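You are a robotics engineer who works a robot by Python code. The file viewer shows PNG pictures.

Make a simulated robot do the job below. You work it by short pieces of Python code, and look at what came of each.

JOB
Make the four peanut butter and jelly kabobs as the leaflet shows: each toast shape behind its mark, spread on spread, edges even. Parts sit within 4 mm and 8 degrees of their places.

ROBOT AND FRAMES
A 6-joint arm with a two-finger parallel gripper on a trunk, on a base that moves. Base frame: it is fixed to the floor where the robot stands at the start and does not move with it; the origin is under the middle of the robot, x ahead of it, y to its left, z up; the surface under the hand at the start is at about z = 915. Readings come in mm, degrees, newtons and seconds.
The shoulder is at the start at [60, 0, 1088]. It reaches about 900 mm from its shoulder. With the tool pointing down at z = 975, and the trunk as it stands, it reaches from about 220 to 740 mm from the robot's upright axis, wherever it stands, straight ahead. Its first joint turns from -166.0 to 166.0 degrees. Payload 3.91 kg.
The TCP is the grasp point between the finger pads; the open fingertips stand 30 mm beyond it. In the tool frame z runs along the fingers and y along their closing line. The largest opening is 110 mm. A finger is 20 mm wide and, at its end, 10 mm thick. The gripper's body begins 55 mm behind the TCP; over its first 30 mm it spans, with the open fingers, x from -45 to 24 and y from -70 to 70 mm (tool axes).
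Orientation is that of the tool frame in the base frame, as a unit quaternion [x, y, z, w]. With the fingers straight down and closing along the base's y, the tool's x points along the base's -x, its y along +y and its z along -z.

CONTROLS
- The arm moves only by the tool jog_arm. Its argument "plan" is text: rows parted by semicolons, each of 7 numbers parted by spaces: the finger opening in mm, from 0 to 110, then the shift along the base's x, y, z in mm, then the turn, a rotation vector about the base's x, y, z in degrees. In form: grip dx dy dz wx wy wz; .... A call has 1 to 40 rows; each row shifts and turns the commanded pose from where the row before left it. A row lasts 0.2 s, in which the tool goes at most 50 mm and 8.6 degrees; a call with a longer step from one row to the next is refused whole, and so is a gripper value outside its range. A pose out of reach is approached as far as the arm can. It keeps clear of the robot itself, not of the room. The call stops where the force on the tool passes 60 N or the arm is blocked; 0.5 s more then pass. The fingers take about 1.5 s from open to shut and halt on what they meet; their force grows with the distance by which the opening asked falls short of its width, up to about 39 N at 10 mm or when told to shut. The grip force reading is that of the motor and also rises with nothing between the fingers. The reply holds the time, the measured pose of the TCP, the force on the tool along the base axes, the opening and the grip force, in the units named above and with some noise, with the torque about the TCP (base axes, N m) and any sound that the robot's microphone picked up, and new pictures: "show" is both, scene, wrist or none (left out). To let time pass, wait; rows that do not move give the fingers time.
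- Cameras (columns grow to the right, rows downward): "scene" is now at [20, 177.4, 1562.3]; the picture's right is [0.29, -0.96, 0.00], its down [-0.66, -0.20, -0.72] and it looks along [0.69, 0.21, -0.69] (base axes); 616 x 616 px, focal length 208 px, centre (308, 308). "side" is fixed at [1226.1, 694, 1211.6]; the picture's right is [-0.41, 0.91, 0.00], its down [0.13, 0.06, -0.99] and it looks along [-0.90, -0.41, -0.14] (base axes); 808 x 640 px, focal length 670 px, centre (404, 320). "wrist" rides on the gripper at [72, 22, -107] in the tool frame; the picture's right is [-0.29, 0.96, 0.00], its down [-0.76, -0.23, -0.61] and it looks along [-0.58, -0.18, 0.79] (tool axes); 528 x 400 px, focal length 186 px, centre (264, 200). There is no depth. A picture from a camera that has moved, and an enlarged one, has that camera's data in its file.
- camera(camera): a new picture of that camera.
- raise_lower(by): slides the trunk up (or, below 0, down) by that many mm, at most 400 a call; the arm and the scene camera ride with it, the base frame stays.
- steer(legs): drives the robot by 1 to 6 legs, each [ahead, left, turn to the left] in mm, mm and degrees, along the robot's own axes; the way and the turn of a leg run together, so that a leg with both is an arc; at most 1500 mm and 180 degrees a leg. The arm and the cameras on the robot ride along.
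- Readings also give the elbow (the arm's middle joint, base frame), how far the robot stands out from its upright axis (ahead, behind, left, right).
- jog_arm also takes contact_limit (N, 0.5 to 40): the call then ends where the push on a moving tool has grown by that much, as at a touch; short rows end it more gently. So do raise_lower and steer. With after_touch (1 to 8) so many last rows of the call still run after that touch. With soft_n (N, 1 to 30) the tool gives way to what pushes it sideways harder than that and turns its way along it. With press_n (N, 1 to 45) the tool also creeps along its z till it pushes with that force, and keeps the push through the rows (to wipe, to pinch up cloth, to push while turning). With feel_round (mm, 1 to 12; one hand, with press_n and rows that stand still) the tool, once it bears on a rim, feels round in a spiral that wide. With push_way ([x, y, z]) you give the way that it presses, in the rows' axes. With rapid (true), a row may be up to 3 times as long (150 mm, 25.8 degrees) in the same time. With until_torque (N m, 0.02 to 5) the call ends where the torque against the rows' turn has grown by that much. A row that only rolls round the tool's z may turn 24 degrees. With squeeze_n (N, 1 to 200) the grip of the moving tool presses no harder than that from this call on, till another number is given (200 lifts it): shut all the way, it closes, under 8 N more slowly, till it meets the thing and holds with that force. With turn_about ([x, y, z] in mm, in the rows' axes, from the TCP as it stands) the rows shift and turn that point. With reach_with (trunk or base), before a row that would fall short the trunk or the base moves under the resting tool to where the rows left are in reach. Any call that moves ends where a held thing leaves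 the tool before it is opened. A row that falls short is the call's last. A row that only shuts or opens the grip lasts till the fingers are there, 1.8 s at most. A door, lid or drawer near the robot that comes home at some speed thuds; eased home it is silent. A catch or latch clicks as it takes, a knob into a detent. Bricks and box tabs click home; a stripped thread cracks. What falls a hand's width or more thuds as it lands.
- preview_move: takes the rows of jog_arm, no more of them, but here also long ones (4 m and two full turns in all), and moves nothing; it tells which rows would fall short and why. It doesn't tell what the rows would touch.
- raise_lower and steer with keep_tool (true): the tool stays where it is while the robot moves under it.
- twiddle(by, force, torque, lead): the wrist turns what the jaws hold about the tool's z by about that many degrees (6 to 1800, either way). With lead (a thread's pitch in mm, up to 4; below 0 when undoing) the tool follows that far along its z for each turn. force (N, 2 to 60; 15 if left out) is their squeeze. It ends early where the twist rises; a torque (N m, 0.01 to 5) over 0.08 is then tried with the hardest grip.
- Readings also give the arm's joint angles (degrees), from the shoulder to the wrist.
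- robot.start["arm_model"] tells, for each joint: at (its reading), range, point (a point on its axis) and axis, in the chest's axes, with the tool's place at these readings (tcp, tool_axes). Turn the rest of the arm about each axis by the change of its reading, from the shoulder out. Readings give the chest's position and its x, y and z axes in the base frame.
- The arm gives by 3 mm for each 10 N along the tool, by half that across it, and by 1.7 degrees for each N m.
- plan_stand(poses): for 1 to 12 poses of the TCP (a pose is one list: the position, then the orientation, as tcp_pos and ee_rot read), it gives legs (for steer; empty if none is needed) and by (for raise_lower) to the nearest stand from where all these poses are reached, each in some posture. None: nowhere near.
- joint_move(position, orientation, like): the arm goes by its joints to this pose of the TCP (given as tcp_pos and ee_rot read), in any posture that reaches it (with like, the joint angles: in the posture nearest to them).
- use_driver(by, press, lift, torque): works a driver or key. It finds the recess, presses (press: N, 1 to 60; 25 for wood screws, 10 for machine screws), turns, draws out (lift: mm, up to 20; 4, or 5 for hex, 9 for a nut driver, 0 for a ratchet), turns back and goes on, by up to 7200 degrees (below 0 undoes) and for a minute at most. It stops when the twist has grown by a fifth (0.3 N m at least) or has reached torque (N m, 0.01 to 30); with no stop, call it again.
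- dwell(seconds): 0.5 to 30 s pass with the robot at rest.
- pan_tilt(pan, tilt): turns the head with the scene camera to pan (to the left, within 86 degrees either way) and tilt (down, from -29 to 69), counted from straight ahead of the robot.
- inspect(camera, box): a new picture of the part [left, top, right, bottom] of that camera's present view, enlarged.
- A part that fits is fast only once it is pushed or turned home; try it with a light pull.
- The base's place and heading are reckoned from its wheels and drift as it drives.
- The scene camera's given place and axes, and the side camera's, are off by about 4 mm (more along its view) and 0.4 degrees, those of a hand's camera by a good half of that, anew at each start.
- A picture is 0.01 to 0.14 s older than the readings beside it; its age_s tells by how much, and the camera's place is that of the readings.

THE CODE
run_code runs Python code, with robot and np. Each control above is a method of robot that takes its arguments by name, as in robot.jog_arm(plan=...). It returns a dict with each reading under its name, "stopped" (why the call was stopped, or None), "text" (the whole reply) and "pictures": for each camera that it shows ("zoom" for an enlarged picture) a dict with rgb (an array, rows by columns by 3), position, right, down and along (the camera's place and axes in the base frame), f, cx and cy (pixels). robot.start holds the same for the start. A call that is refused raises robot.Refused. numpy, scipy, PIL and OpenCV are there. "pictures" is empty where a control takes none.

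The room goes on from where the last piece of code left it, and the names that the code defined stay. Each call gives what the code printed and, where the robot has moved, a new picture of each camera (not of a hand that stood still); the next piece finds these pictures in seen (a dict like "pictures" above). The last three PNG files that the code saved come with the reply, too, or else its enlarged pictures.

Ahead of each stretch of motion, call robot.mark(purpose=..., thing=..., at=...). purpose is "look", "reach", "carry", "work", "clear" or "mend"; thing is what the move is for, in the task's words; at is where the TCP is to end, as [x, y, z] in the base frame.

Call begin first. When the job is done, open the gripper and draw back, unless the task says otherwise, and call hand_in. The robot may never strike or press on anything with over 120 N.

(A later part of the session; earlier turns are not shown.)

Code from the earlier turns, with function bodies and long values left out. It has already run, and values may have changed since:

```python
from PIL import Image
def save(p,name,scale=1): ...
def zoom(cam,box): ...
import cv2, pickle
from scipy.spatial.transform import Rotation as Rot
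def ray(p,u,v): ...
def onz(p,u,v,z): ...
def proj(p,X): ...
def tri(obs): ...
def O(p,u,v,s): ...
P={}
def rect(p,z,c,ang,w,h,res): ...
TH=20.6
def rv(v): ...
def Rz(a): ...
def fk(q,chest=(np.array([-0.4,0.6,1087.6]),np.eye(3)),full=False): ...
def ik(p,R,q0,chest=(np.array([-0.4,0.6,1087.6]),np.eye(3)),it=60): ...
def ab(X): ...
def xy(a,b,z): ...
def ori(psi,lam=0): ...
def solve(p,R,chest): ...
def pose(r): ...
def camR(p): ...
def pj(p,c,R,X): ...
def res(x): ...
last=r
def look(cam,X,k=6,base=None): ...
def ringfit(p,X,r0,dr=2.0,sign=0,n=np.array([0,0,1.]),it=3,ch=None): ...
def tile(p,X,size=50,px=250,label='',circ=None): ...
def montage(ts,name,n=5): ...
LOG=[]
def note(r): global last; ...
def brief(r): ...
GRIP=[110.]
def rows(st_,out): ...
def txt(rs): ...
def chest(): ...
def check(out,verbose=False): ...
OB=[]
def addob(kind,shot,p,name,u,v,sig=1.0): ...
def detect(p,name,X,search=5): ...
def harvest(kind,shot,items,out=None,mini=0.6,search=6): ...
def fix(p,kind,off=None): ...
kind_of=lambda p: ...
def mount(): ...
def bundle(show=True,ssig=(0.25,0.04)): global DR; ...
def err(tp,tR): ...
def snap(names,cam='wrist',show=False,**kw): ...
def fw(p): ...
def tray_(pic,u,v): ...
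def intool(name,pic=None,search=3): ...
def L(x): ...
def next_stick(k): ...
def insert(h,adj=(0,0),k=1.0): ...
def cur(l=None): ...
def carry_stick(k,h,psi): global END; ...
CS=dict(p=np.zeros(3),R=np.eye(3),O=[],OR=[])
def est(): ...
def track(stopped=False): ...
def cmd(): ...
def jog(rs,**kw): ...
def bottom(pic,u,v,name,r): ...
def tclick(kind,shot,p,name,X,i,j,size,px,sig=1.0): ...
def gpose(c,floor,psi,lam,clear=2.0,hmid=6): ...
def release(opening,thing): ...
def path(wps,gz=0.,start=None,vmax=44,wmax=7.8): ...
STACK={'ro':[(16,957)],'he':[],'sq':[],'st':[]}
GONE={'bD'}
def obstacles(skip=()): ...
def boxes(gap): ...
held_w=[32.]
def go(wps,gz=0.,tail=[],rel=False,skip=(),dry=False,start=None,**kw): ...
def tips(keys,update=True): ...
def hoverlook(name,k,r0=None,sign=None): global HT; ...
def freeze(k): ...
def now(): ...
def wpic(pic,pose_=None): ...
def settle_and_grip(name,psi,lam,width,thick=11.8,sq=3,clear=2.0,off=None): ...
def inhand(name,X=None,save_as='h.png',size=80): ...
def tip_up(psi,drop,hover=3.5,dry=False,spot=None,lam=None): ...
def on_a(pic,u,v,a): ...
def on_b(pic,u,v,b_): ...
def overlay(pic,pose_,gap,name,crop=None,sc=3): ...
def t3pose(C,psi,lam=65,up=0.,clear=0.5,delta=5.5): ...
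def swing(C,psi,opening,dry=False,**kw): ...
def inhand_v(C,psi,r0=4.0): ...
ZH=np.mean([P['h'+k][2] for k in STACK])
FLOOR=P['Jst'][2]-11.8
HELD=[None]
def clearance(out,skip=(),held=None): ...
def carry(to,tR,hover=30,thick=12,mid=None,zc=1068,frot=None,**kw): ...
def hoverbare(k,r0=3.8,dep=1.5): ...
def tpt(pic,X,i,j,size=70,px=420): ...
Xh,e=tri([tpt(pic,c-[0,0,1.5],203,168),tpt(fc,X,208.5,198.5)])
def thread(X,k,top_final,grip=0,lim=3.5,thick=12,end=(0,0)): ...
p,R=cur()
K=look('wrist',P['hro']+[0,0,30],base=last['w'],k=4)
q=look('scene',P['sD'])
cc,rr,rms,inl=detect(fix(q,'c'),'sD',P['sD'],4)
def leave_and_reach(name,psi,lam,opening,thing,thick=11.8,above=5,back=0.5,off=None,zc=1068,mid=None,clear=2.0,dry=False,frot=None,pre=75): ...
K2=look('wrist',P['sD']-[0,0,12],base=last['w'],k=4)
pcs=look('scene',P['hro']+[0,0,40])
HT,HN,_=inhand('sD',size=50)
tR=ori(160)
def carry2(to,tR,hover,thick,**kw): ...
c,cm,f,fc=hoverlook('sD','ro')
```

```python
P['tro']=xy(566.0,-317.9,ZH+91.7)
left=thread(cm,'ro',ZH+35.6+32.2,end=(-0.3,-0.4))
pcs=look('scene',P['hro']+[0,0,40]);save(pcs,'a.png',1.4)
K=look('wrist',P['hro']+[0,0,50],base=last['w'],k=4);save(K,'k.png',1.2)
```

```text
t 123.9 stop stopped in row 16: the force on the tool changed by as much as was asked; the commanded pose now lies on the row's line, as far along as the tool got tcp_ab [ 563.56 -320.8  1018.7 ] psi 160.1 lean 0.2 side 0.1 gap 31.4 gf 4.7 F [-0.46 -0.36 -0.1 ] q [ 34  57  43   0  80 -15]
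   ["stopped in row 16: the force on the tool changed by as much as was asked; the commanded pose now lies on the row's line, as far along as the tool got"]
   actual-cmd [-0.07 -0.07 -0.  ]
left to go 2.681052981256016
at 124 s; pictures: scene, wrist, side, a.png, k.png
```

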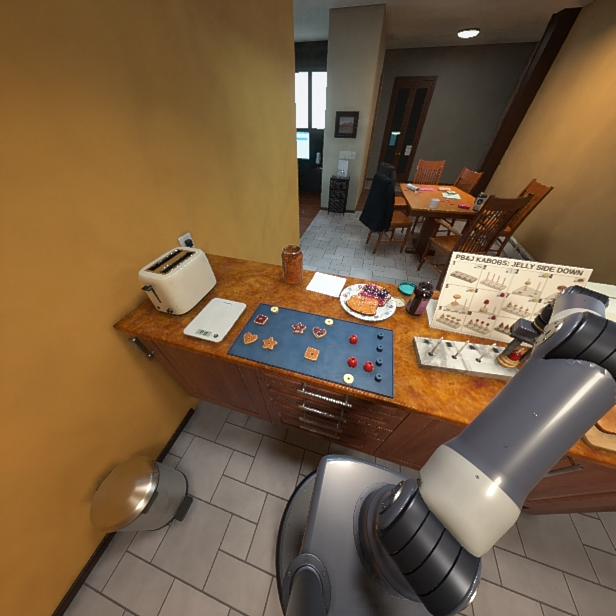

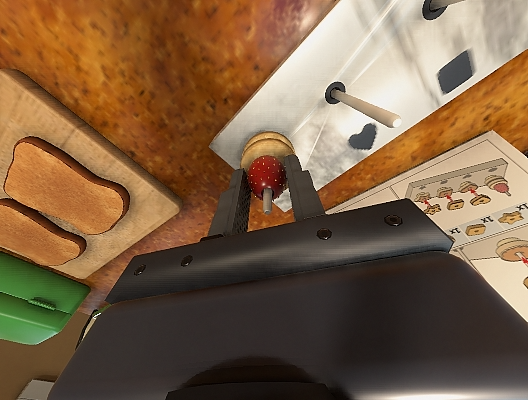

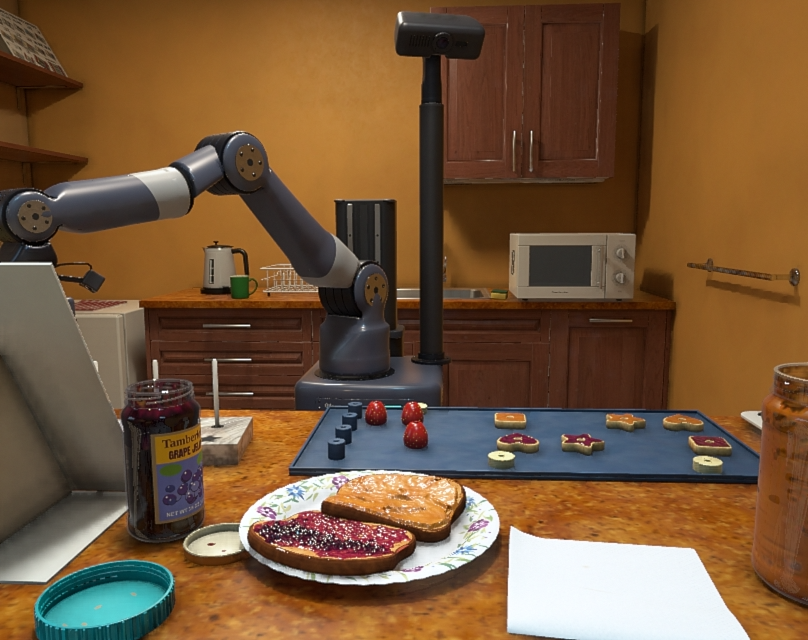

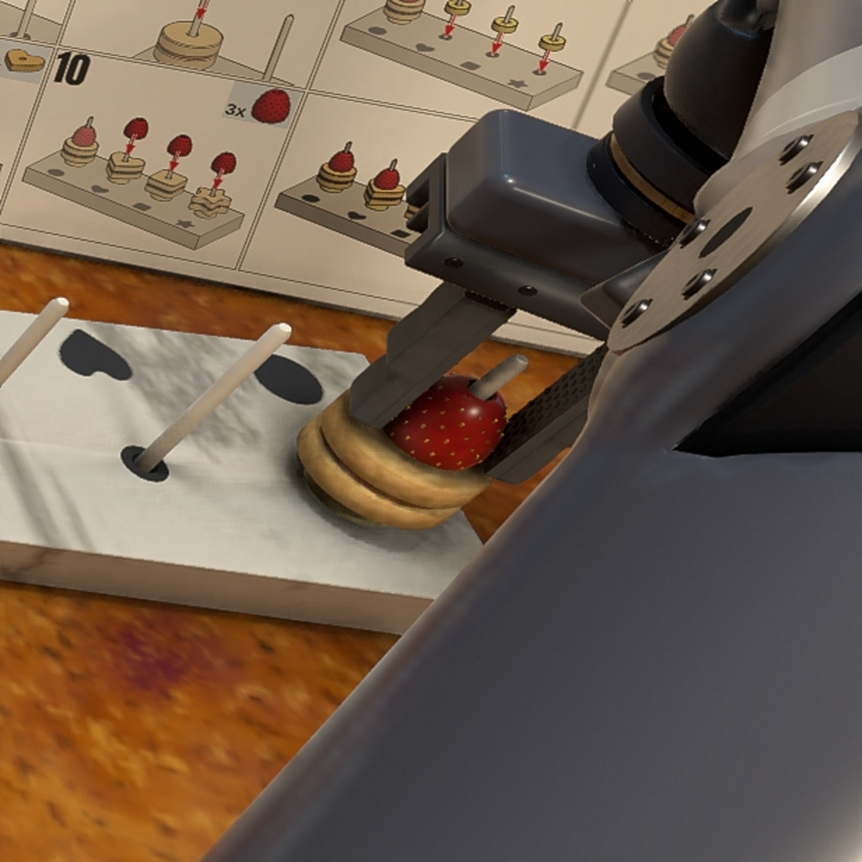

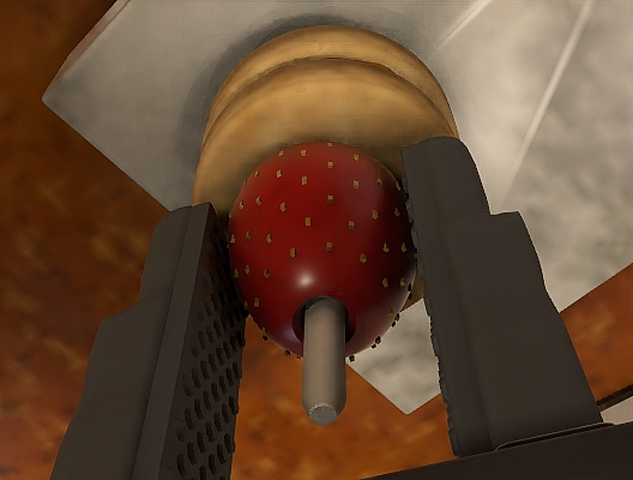

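```python
HELD[0]=None;STACK['ro']=[(16,ZH+12),(25,ZH+24.7),(25,ZH+37.4),(15.5,ZH+55),(9,ZH+70)]
P['tro']=P['hro']+[0,0,91.7]
release(44,'strawberry')
leave_and_reach('bC',205,-25,48,'banana slice',dry=True)
leave_and_reach('bC',205,-25,48,'banana slice')
ts=snap(['bC','Jsq','Jst','Pst','Phe'],search=3,mini=0.8)
tips(['ro','he','sq','st'])
pcs=look('scene',P['hro']+[0,0,40]);save(pcs,'a.png',1.4)
```

```text
t 124.4 stop None tcp_ab [ 563.79 -320.77 1019.  ] psi 160.1 lean 0.2 side 0.1 gap 44.0 gf 0.2 F [-0.06  0.13 -0.3 ] q [ 34  57  43   0  80 -15]
   ['mean force: [-0.31, -0.03, 0.02]']
   actual-cmd [0.36 0.   0.22]
qmin [-45.  32.  33. -10.  54. -15.] qmax [34. 68. 76.  3. 89. 24.] maxstep [5. 5. 8. 1. 4. 3.]
   clear: floor 6.3 [('part ro 3', 4.8), ('bC', 8.0), ('part ro 4', 11.1), ('stick ro', 17.5), ('part ro 2', 18.7)]
rows 27
   clear: floor 6.3 [('part ro 3', 4.8), ('bC', 8.0), ('part ro 4', 11.1), ('stick ro', 17.5), ('part ro 2', 18.7)]
t 130.8 stop None tcp_ab [603.64 521.67 959.6 ] psi -155.4 lean -25.0 side -0.3 gap 47.2 gf 0.1 F [-0.69 -0.7  -0.1 ] q [-45  68  35 -10  53  24]
   actual-cmd [ 0.77  0.59 -1.2 ]
  err ab [ 0.68  0.75 -1.99] rot [-0.2  -0.07 -0.29] tcp est [603.48 522.17 958.46]
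tip ro [ 563.92 -321.38 1038.46] moved [-0.7  -1.75] bright 217
tip he [ 556.   -243.18 1038.43] moved [-0.1   0.55] bright 217
tip sq [ 546.81 -167.09 1038.43] moved [0.2  0.25] bright 223
tip st [ 538.19  -90.34 1038.43] moved [-0.1   0.65] bright 231
at 131 s; pictures: scene, wrist, side, t.png, a.png
```

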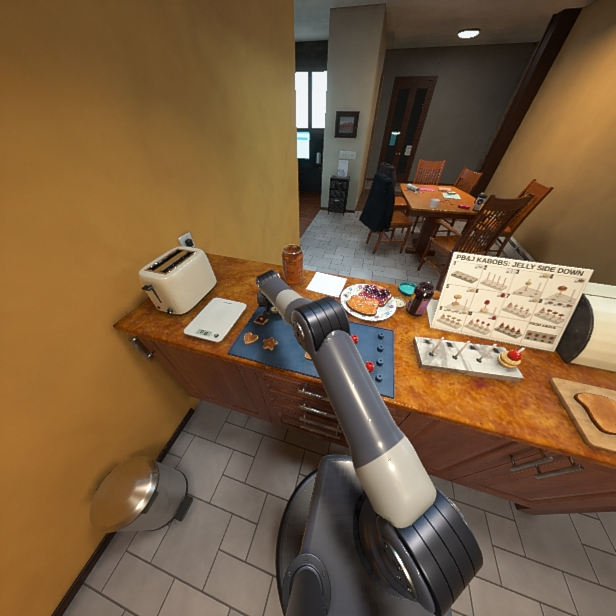

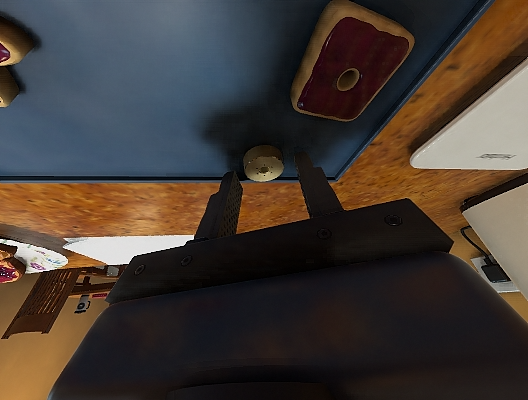

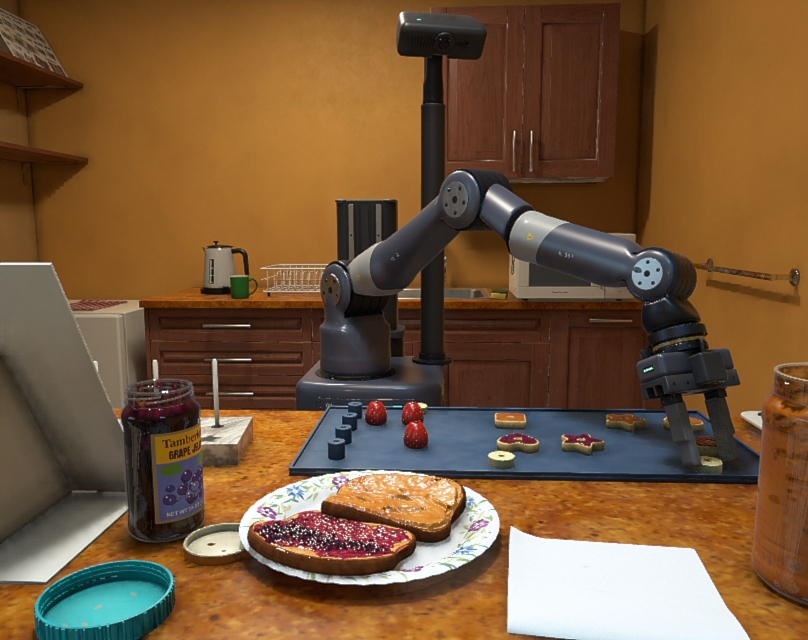

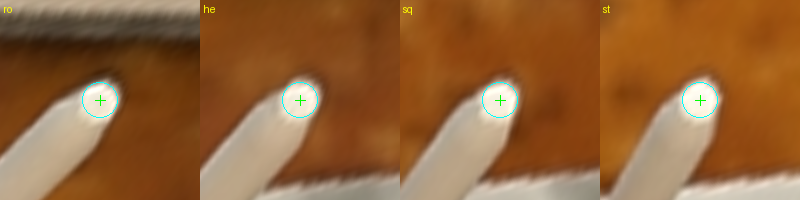

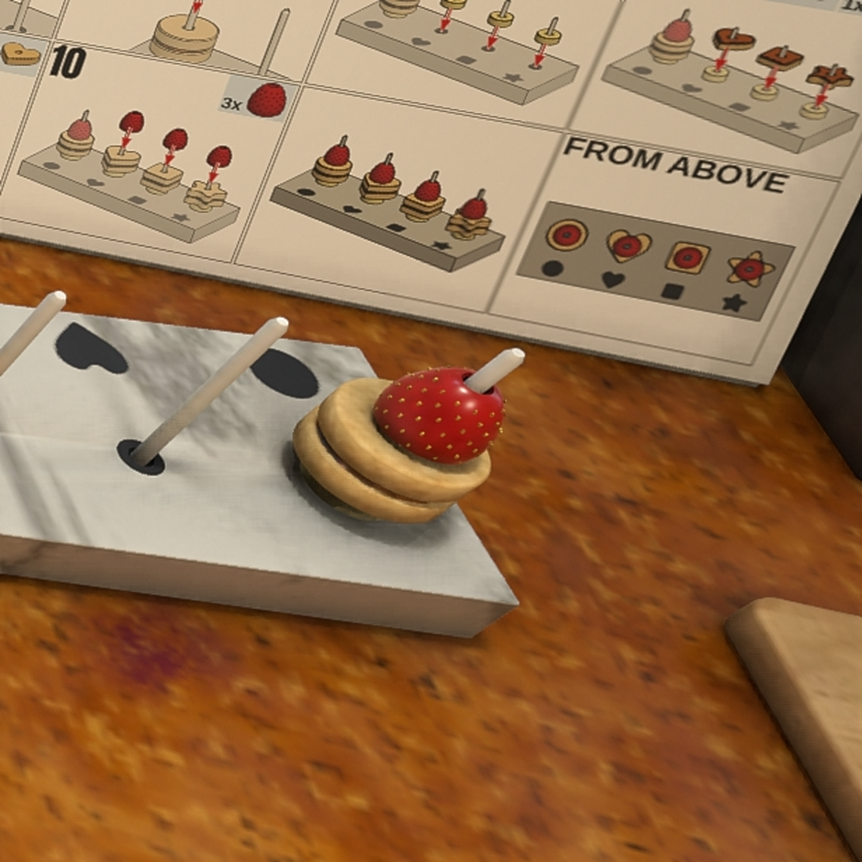

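```python
def settle_and_grip(name,psi,lam,width,thick=12.,sq=3,clear=2.0,off=None,under=3.5):
    pic=wpic(look('wrist',P[name],base=last['w']));c,rr,rms,inl=detect(pic,name,P[name],3)
    if inl<0.6: c=P[name]
    cc=c if off is None else c+off
    tp,tR=gpose(cc,P[name][2]-thick,psi,lam,clear);p,R=now();d=tp-p;print('correction',ab(d),rr,inl)
    w=np.degrees(Rot.from_matrix(tR@R.T).as_rotvec());g=GRIP[0];held_w[0]=width
    return jog([[g-(g-width-7)/2,*(d*0.6),*(w*0.6)],[width+7,*(d*0.4),*(w*0.4)],[width-under,0,0,0,0,0,0]],squeeze_n=sq)
_cl=clearance
import inspect as _i
def clearance(out,skip=(),held=None):
    O=obstacles(skip);best={};low=1e9
    for i,(p,R,g) in enumerate(out):
        Bx=boxes(g if g>held_w[0]-6 else held_w[0]-3)
        cs=np.array([[b[i][0],b[j][1],b[k][2]] for b in Bx for i in(0,1) for j in(0,1) for k in(0,1)])@R.T+p
        A=cs@Rz(TH);fl=np.where((A[:,0]>480)&(A[:,0]<640)&(A[:,1]<-40)&(A[:,1]>-365),ZH,np.where((A[:,1]>25)&(A[:,0]>355),FLOOR,np.where(A[:,0]>335,FLOOR-5.6,0)))
        low=min(low,(cs[:,2]-fl).min())
        for k,X in O.items():
            Y=(X-p)@R;d=np.linalg.norm(np.maximum(0,np.maximum(Bx[:,None,0]-Y,Y-Bx[:,None,1])),axis=2).min()
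            best[k]=min(best.get(k,1e9),d)
            if HELD[0] is not None:
                c_,n_,r_,h_=HELD[0];Z=Y-c_;zz=Z@n_;rr=np.linalg.norm(Z-zz[:,None]*n_,axis=1)
                best['held/'+k]=min(best.get('held/'+k,1e9),np.hypot(np.maximum(0,np.abs(zz)-h_),np.maximum(0,rr-r_)).min())
    near=sorted(best.items(),key=lambda x:x[1])[:5];print('   clear: floor %.1f'%low,[(k,round(float(v),1)) for k,v in near]);return min(low+3,near[0][1])
def dots(X,pic):
    """centre of the six seeds of a banana slice, in the plane through X"""
    im=rect(pic,X[2],X,TH,24,24,0.06).astype(np.float32).sum(2);bg=cv2.medianBlur((im/3).astype(np.uint8),41).astype(np.float32)*3
    m=((im<bg*0.72)).astype(np.uint8);n,lab,stt,cen=cv2.connectedComponentsWithStats(m)
    c=np.array([cen[i] for i in range(1,n) if 80<stt[i,4]<900 and 4<np.hypot(*(cen[i]-199.5))*0.06<10.5])
    if len(c)!=6: print('seeds found',len(c));return None
    j,i=c.mean(0);return X+xy((199.5-i)*.06,(199.5-j)*.06,0)
def banana_hole(X):
    pic=wpic(look('wrist',X,base=last['w']));c=dots(X,pic);p,R=now()
    if c is None: c=X
    print('banana hole tool',R.T@(c-p));return c,R.T@(c-p),pic
bundle(show=False,ssig=(0.6,0.08))
settle_and_grip('bC',205,-25,32)
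c,HT,pic=banana_hole(P['bC']+[0,0,0.3]);p,R=now();HN=R.T@np.array([0,0,1.]);GONE.add('bC');freeze('bC')
Image.fromarray(tile(pic,c,50,400)).save('h.png');print('corner z-floor',(p+R@[10,0,30])[2]-(P['bC'][2]-12))
```

```text
correction [-1.5  -1.04 -3.75] 15.98 0.87
t 132.3 stop None tcp_ab [601.3  521.69 955.9 ] psi -154.9 lean -24.8 side 0.1 gap 30.1 gf 3.4 F [ 0.51 -0.62  0.1 ] q [-45  68  36 -10  53  23]
   actual-cmd [-0.02  0.07 -0.79]
banana hole tool [ 0.7   0.3  23.49]
corner z-floor 2.4918742133856995
at 132 s; pictures: scene, wrist, side, h.png
```

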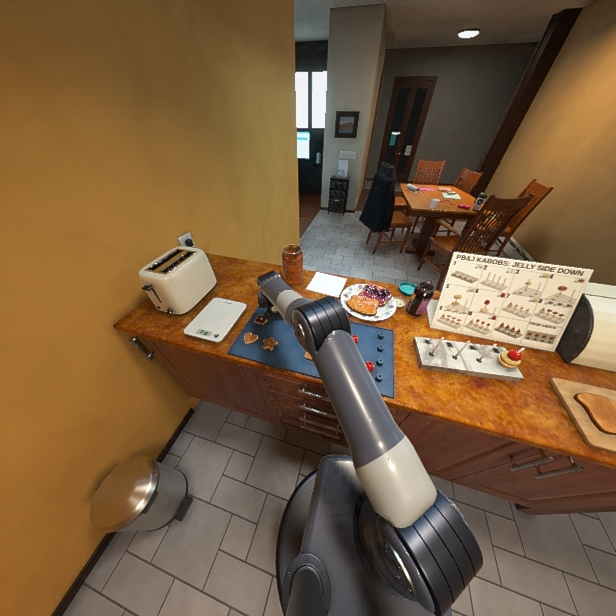

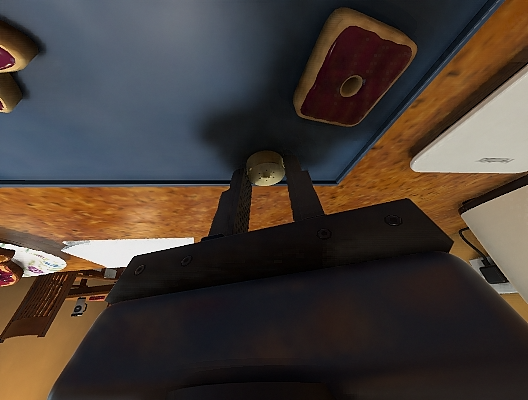

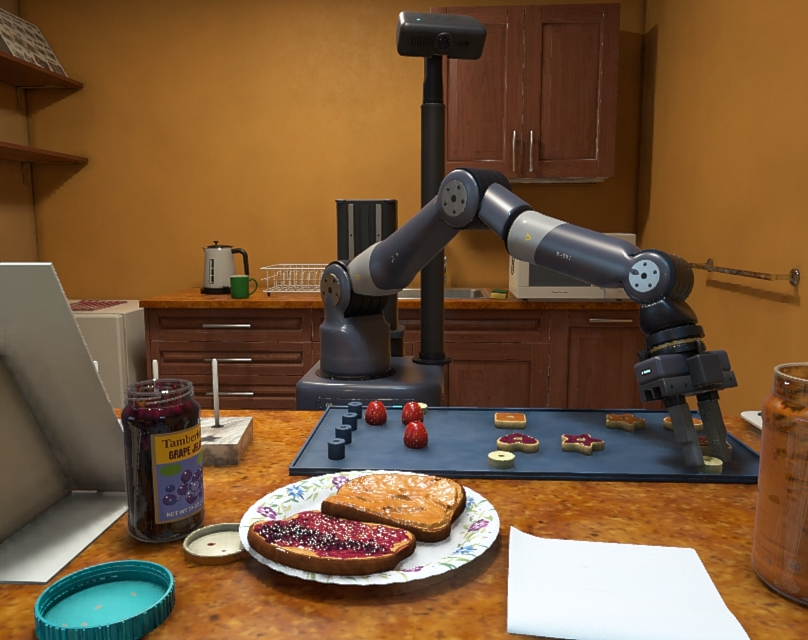

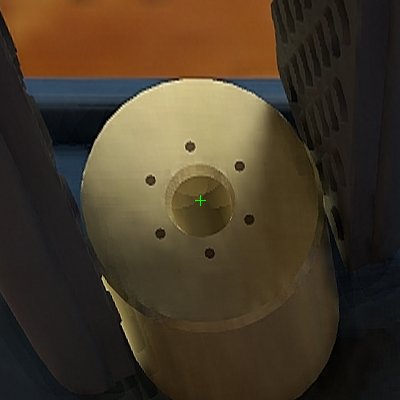

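```python
NH=float(np.degrees(np.arctan2(*(ab(P['hro']-P['hst'])[:2]*[1,-1]))));print('holder normal',NH)
def thread(X,k,top_final,lim=3.5,end=(0,0)):
    tip=P['t'+k];base=P['h'+k]+xy(end[0],end[1],0);zon=tip[2]-2
    def line(z):
        f=np.clip((zon-z)/max(zon-top_final-8,10),0,1);return tip*(1-f)+base*f
    n=int(np.ceil((X[2]-top_final-3)/4.9));zs=np.r_[np.linspace(X[2],top_final+3,n+1)[1:],top_final+1.2,top_final];pts=[]
    for i,z in enumerate(zs):
        q=line(z);f=min(1,(i+1)/2);pts.append(np.r_[X[:2]*(1-f)+q[:2]*f,z])
    d=np.diff(np.vstack([X,pts]),axis=0);z0=est()[0][2]
    r=jog([[GRIP[0],*x,0,0,0] for x in d],contact_limit=lim);left=X[2]-top_final-(z0-est()[0][2]);print('left to go',left);return left
def hover_banana(k):
    p,R=now();c,t,pic=banana_hole(p+R@HT);pw=wpic(look('wrist',P['t'+k],base=last['w']))
    print('tip-hole',ab(P['t'+k]-c))
    montage([tile(pic,c,40,300,'hole',4.5),tile(pw,P['t'+k],20,300,'tip',1.75)],'m.png',2);return c,pw
HELD[0]=(HT-6*HN,HN,16,6);lam4=np.degrees(np.arctan2(HN[0],-HN[2]))
tR=ori(180+NH,lam4)
robot.mark(purpose='carry',thing='banana slice onto the heart kabob',at=L(P['hhe']+[0,0,12]-tR@HT))
carry(P['the'],tR,hover=21)
c,pw=hover_banana('he')
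p,R=now();fin=[(p+[0,0,ZH+12-c[2]],R,30)];clearance(fin,skip=('stick he',));print(clearance(fin))
```

```text
holder normal 6.689181387799879
   clear: floor 15.5 [('held/stick he', 21.0), ('stick he', 26.2), ('Jsq', 30.3), ('held/stick sq', 31.2), ('held/stick st', 32.6)]
t 133.4 stop stopped in row 4: the held thing left the tool; the commanded pose is now the measured one tcp_ab [600.87 519.4  989.3 ] psi -154.8 lean -24.8 side 0.0 gap 27.8 gf 0.6 F [-0.06 -0.73  0.2 ] q [-45  65  35 -10  56  23]
   ['stopped in row 4: the held thing left the tool; the commanded pose is now the measured one']
   actual-cmd [ 44.82 636.82  -0.  ]
  err ab [  53.8   764.71 -102.75] rot [-0.03 -0.08 18.55] tcp est [600.68 520.16 990.29]
seeds found 0
banana hole tool [ 0.7   0.3  23.49]
Traceback (most recent call last):
  File "code64", line 19, in <module>
    c,pw=hover_banana('he')
         ~~~~~~~~~~~~^^^^^^
  File "code64", line 12, in hover_banana
    p,R=now();c,t,pic=banana_hole(p+R@HT);pw=wpic(look('wrist',P['t'+k],base=last['w']))
                                             ~~~~^^^^^^^^^^^^^^^^^^^^^^^^^^^^^^^^^^^^^^^
  File "code47", line 9, in wpic
    p,R=pose_ or now();Mp,MR=mount();o=OFF['w'];cR=R@MR@rv(o[3:]);q=dict(pic)
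                                                                    ~~~~^^^^^
TypeError: 'NoneType' object is not iterable
at 133 s; pictures: scene, wrist, side, 412_zoom.png
```

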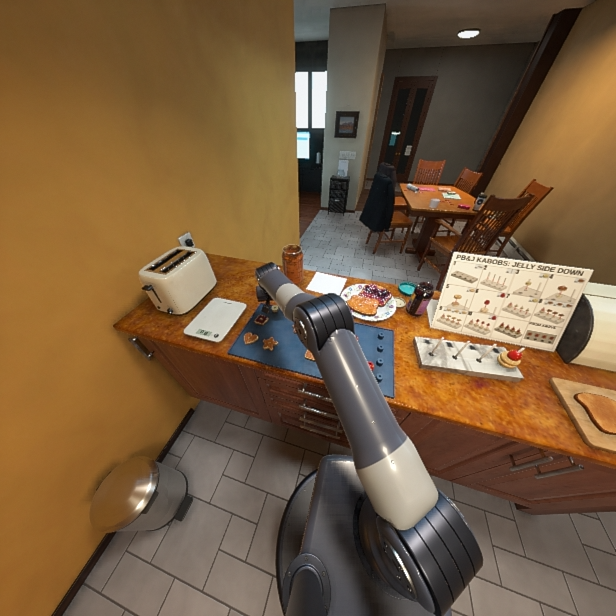

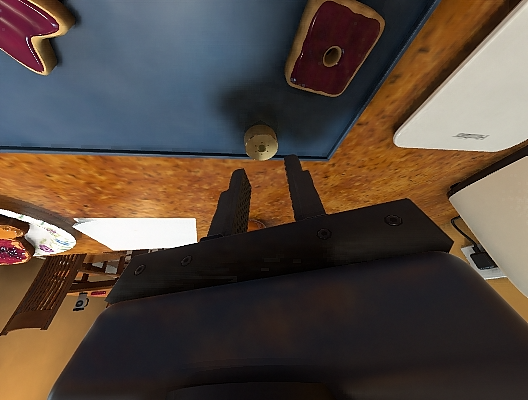

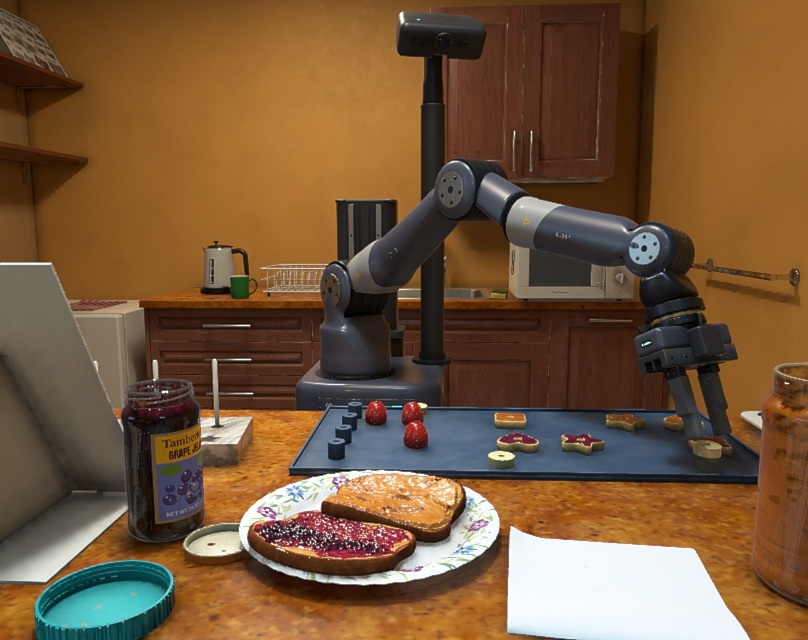

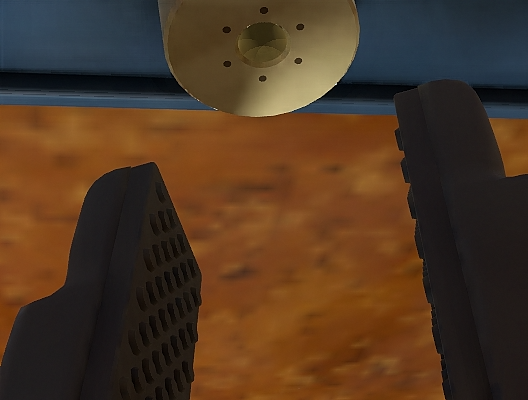

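```python
HELD[0]=None
CS['O']=[];CS['OR']=[];track()
b=look('side',P['bC']+[0,0,10]);save(b,'b.png',1.2)
K=look('wrist',P['bC'],k=3);save(K,'k.png',1.5)
print(last['text'][:200])
```

```text
clock: 133.4
tcp_pos: [379.7, 697.6, 989.3]
ee_rot: [-0.38, 0.9, 0.084, 0.198]
ft_force: [0.2, -0.7, 0.2]
torque: [0.01, 0.01, 0.02]
finger_gap: 27.8
grip_force: 0.6
joint angles: [-44.9, 65.2, 0.0, 3
at 133 s; pictures: b.png, k.png
```

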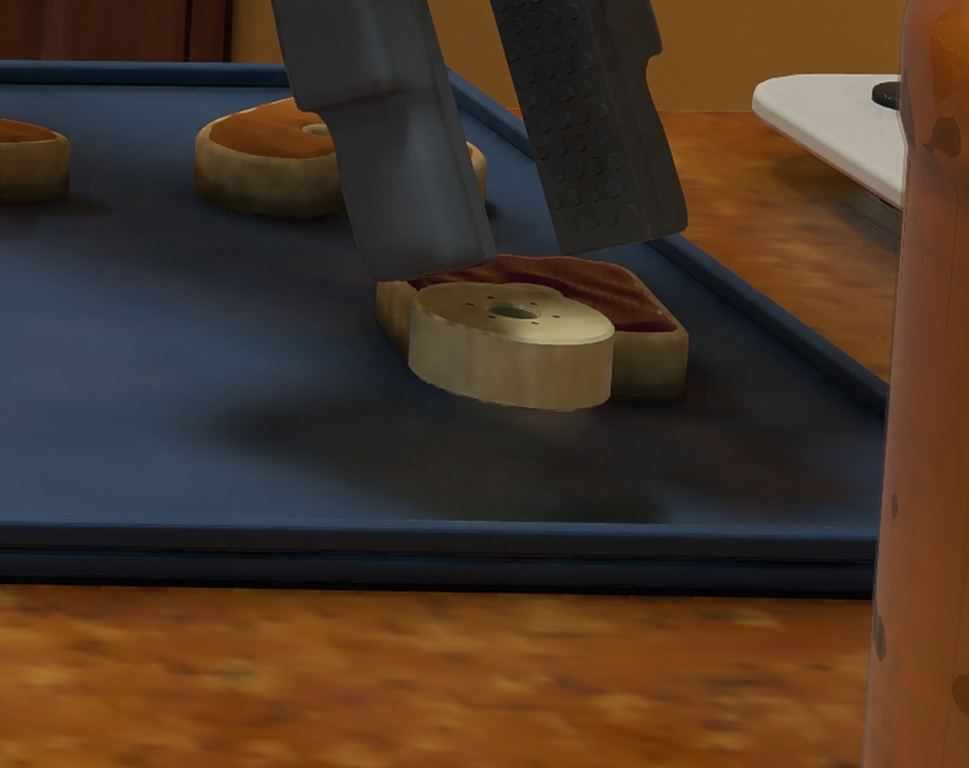

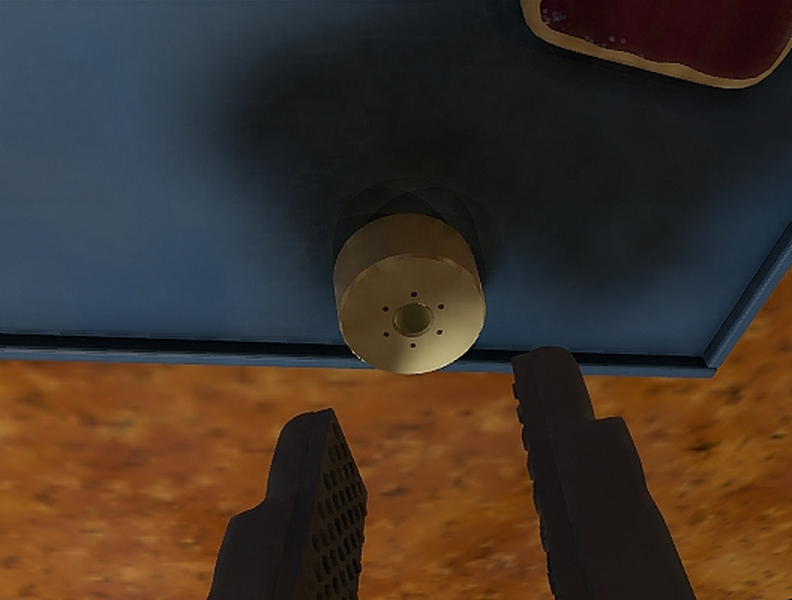

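```python
robot.mark(purpose='mend',thing='banana slice that slipped',at=L(cur()[0]-[0,0,33]))
jog([[48,0,0,0,0,0,0],[48,0,0,0,0,0,0]])
GONE.discard('bC')
ts=snap(['Jsq','Jst'],search=3,mini=0.8);bundle(show=False,ssig=(0.6,0.08))
pic=wpic(look('wrist',P['bC'],base=last['w'],k=3));c,rr,rms,inl=detect(pic,'bC',P['bC'],14);print(ab(c),rr,inl,ab(P['bC']))
Image.fromarray(tile(pic,c,80,400,circ=rr)).save('h.png')
```

```text
t 134.2 stop None tcp_ab [600.29 520.15 988.1 ] psi -154.7 lean -24.9 side -0.2 gap 47.3 gf 0.0 F [-0.23  0.52  0.1 ] q [-45  65  35 -10  56  23]
   ['mean force: [0.23, 0.24, 0.02]']
   actual-cmd [ 0.09  0.17 -0.46]
[610.01 523.17 933.57] 15.96 0.9 [609.91 524.7  933.57]
at 134 s; pictures: scene, wrist, side, h.png
```

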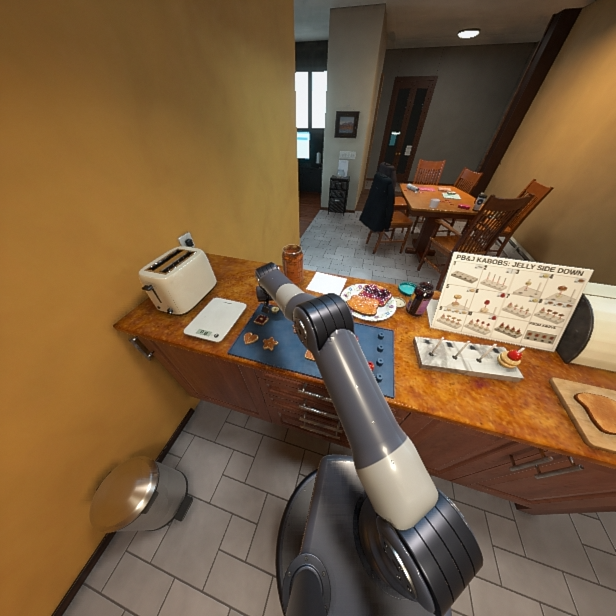

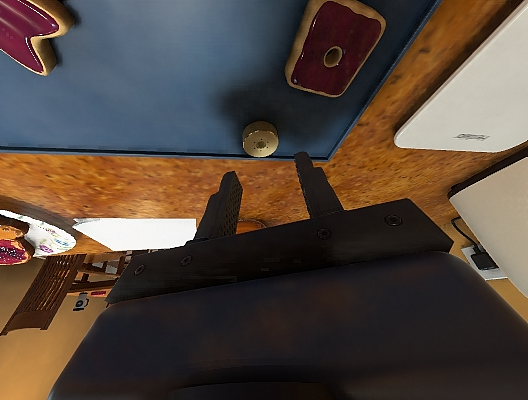

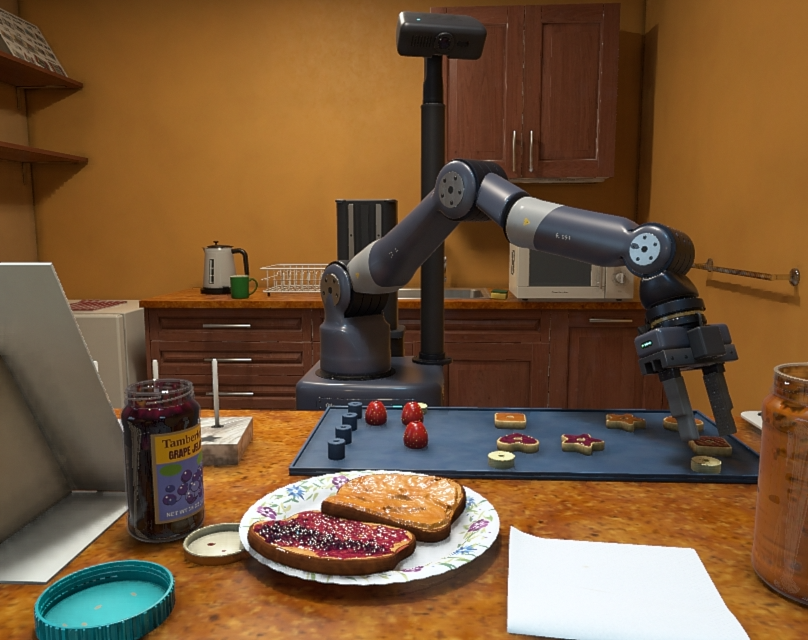

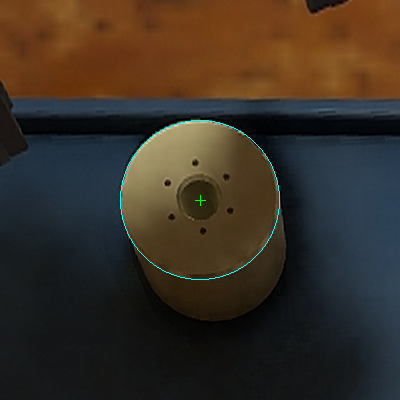

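```python
P['bC']=c.copy()
def exv(psi): return xy(np.cos(np.radians(psi)),np.sin(np.radians(psi)),0)
tp,tR=gpose(c-1.0*exv(205),c[2]-11.8,205,-25,1.5);p,R=now();d=tp-p;w=np.degrees(Rot.from_matrix(tR@R.T).as_rotvec());print(ab(d))
jog([[46,d[0]*.5,d[1]*.5,d[2]*.25,*(w/2)],[44,d[0]*.5,d[1]*.5,d[2]*.4,*(w/2)],[42,0,0,d[2]*.25,0,0,0],[39,0,0,d[2]*.1,0,0,0],[0,0,0,0,0,0,0]],squeeze_n=4)
c,HT,pic=banana_hole(P['bC']+[0,0,0.3]);p,R=now();HN=R.T@np.array([0,0,1.]);GONE.add('bC')
Image.fromarray(tile(pic,c,50,400)).save('h.png');print('corner z-floor',(p+R@[10,0,30])[2]-(P['bC'][2]-11.8))
b=look('side',P['bC']+[0,0,5]);overlay(fix(b,'s'),now(),last['finger_gap'],'b.png',sc=2)
```

```text
[  2.13   0.43 -34.73]
t 136.9 stop None tcp_ab [603.71 520.15 953.6 ] psi -154.7 lean -24.8 side 0.2 gap 26.1 gf 6.1 F [-0.11 -0.28  1.  ] q [-45  68  36 -10  52  23]
   actual-cmd [ 0.78 -0.46 -0.33]
banana hole tool [ 1.73  0.18 21.49]
corner z-floor 0.9078465040277024
at 137 s; pictures: scene, wrist, side, h.png, b.png
```

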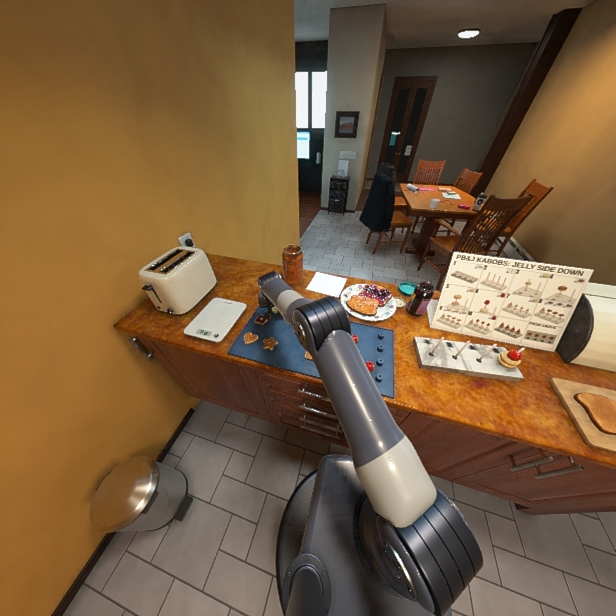

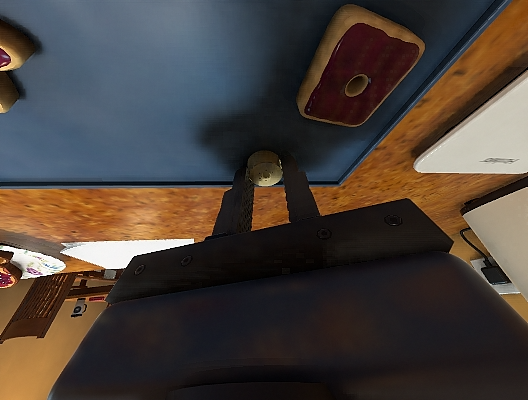

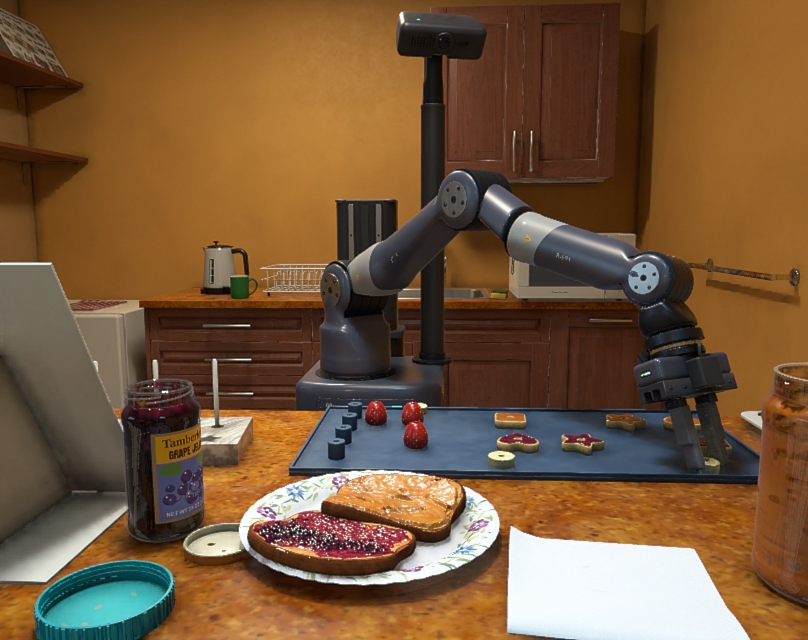

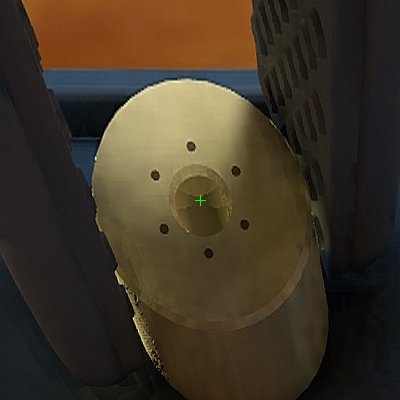

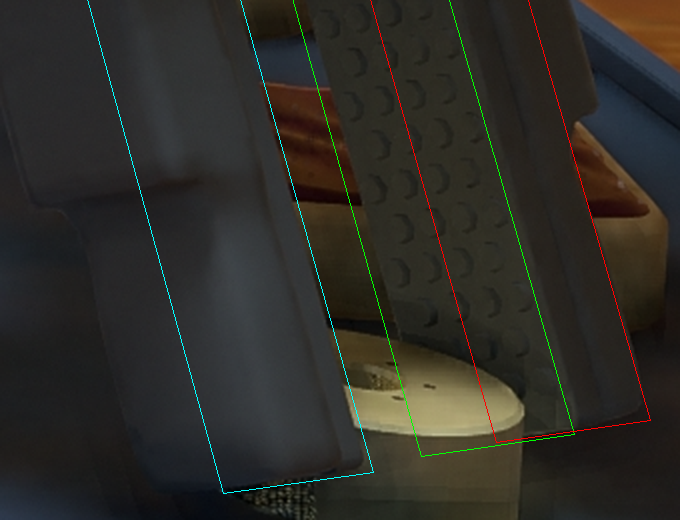

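```python
HELD[0]=(HT-6*HN,HN,16,6);lam4=np.degrees(np.arctan2(HN[0],-HN[2]))
tR=ori(180+NH,lam4)
robot.mark(purpose='carry',thing='banana slice onto the heart kabob',at=L(P['hhe']+[0,0,12]-tR@HT))
r=carry(P['the'],tR,hover=21,squeeze_n=3)
if not r['stopped']:
    c,pw=hover_banana('he')
    p,R=now();fin=[(p+[0,0,ZH+12-c[2]],R,30)];HELD[0]=None;clearance(fin)
```

```text
clear: floor 13.7 [('held/stick he', 21.0), ('stick he', 24.9), ('held/stick sq', 31.2), ('Jsq', 31.3), ('stick sq', 32.1)]
t 142.2 stop None tcp_ab [ 547.42 -245.5  1092.8 ] psi -173.5 lean -24.9 side 0.4 gap 25.7 gf 6.0 F [-0.13  0.8  -0.6 ] q [ 35  34  72  20  56 -51]
   actual-cmd [-0.92 -1.01  0.8 ]
  err ab [-1.24 -1.41  1.01] rot [ 0.36  0.02 -0.3 ] tcp est [ 547.39 -245.63 1092.68]
seeds found 8
banana hole tool [ 1.73  0.18 21.49]
tip-hole [  1.21   1.24 -34.09]
   clear: floor 0.6 [('stick he', 7.5), ('stick ro', 8.5), ('stick sq', 9.8), ('part ro 2', 20.6), ('part ro 4', 20.7)]
at 142 s; pictures: scene, wrist, side, m.png
```

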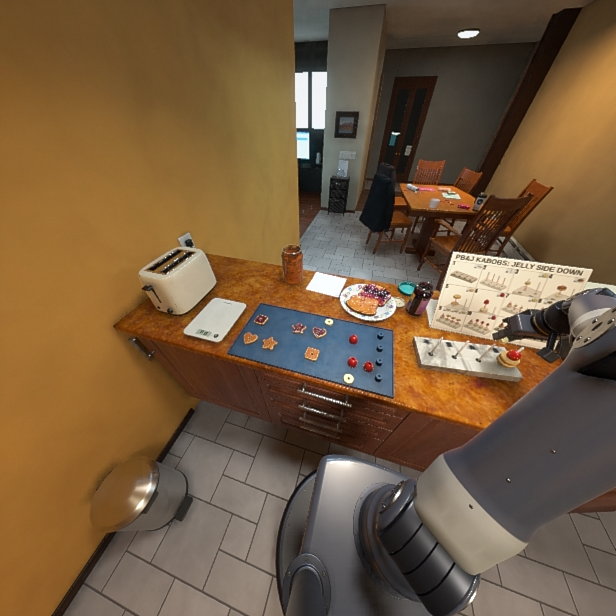

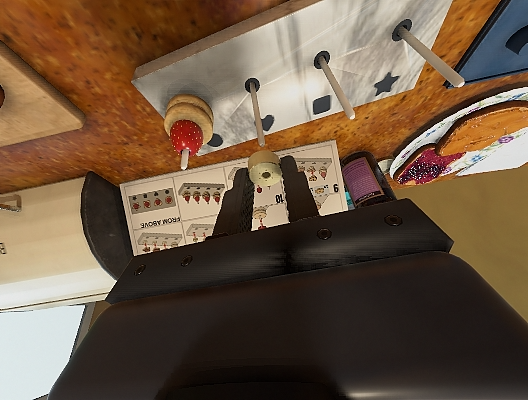

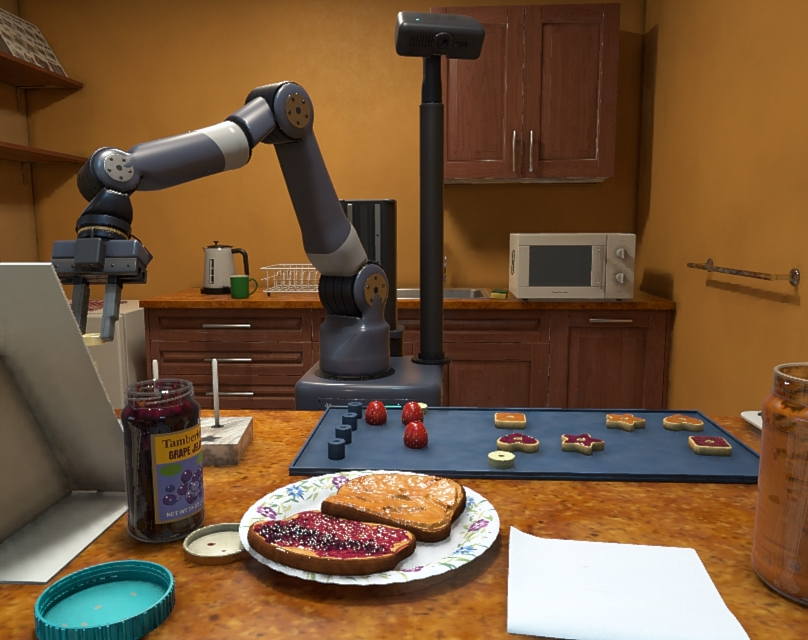

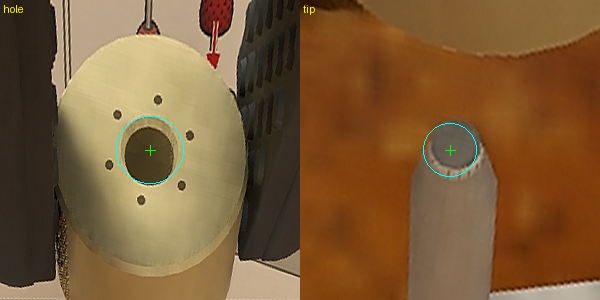

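```python
left=thread(c+xy(-0.2,0.4,0),'he',ZH+12.6)
if left<2.5:
    STACK['he']=[(16,ZH+12)];release(44,'banana slice')
    K=look('wrist',P['hhe']+[0,0,12],base=last['w'],k=4);save(K,'k.png',1.0)
    leave_and_reach('bB',195,-25,48,'banana slice',off=-1.0*exv(195),clear=1.5)
    ts=snap(['bB','Jhe','Jst','Psq','sC'],search=3,mini=0.8);bundle(show=False,ssig=(0.6,0.08))
    tips(['he','sq','st'])
```

```text
t 148.3 stop None tcp_ab [ 549.23 -245.54  977.8 ] psi -173.6 lean -25.0 side 0.4 gap 25.7 gf 5.0 F [0.38 0.71 0.  ] q [ 35  44  79  26  41 -59]
   actual-cmd [-0.34 -1.38 -0.88]
left to go -1.9147048220861507
t 148.8 stop None tcp_ab [ 548.85 -245.4   977.  ] psi -173.6 lean -24.9 side 0.3 gap 43.7 gf 0.1 F [-0.29  0.64 -1.2 ] q [ 35  44  79  26  41 -59]
   ['mean force: [0.23, -0.19, -0.2]']
   actual-cmd [-0.23 -0.84 -1.5 ]
   clear: floor 5.7 [('part he 0', 6.9), ('bB', 8.1), ('stick he', 15.8), ('stick ro', 16.4), ('stick sq', 16.9)]
t 154.2 stop None tcp_ab [596.46 279.73 960.9 ] psi -165.1 lean -25.1 side -0.1 gap 47.8 gf 0.0 F [-0.32  0.87 -1.3 ] q [-27  46  78  -9  31  18]
   actual-cmd [0.81 0.16 0.5 ]
  err ab [ 1.08  0.58 -0.21] rot [-0.17 -0.03  0.06] tcp est [596.64 280.87 959.64]
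tip he [ 555.5  -248.83 1038.43] moved [-0.5  -5.65] bright 215
tip sq [ 546.61 -166.94 1038.43] moved [-0.2   0.15] bright 219
tip st [ 538.19  -90.29 1038.43] moved [-0.    0.05] bright 232
at 154 s; pictures: scene, wrist, side, k.png, t.png
```

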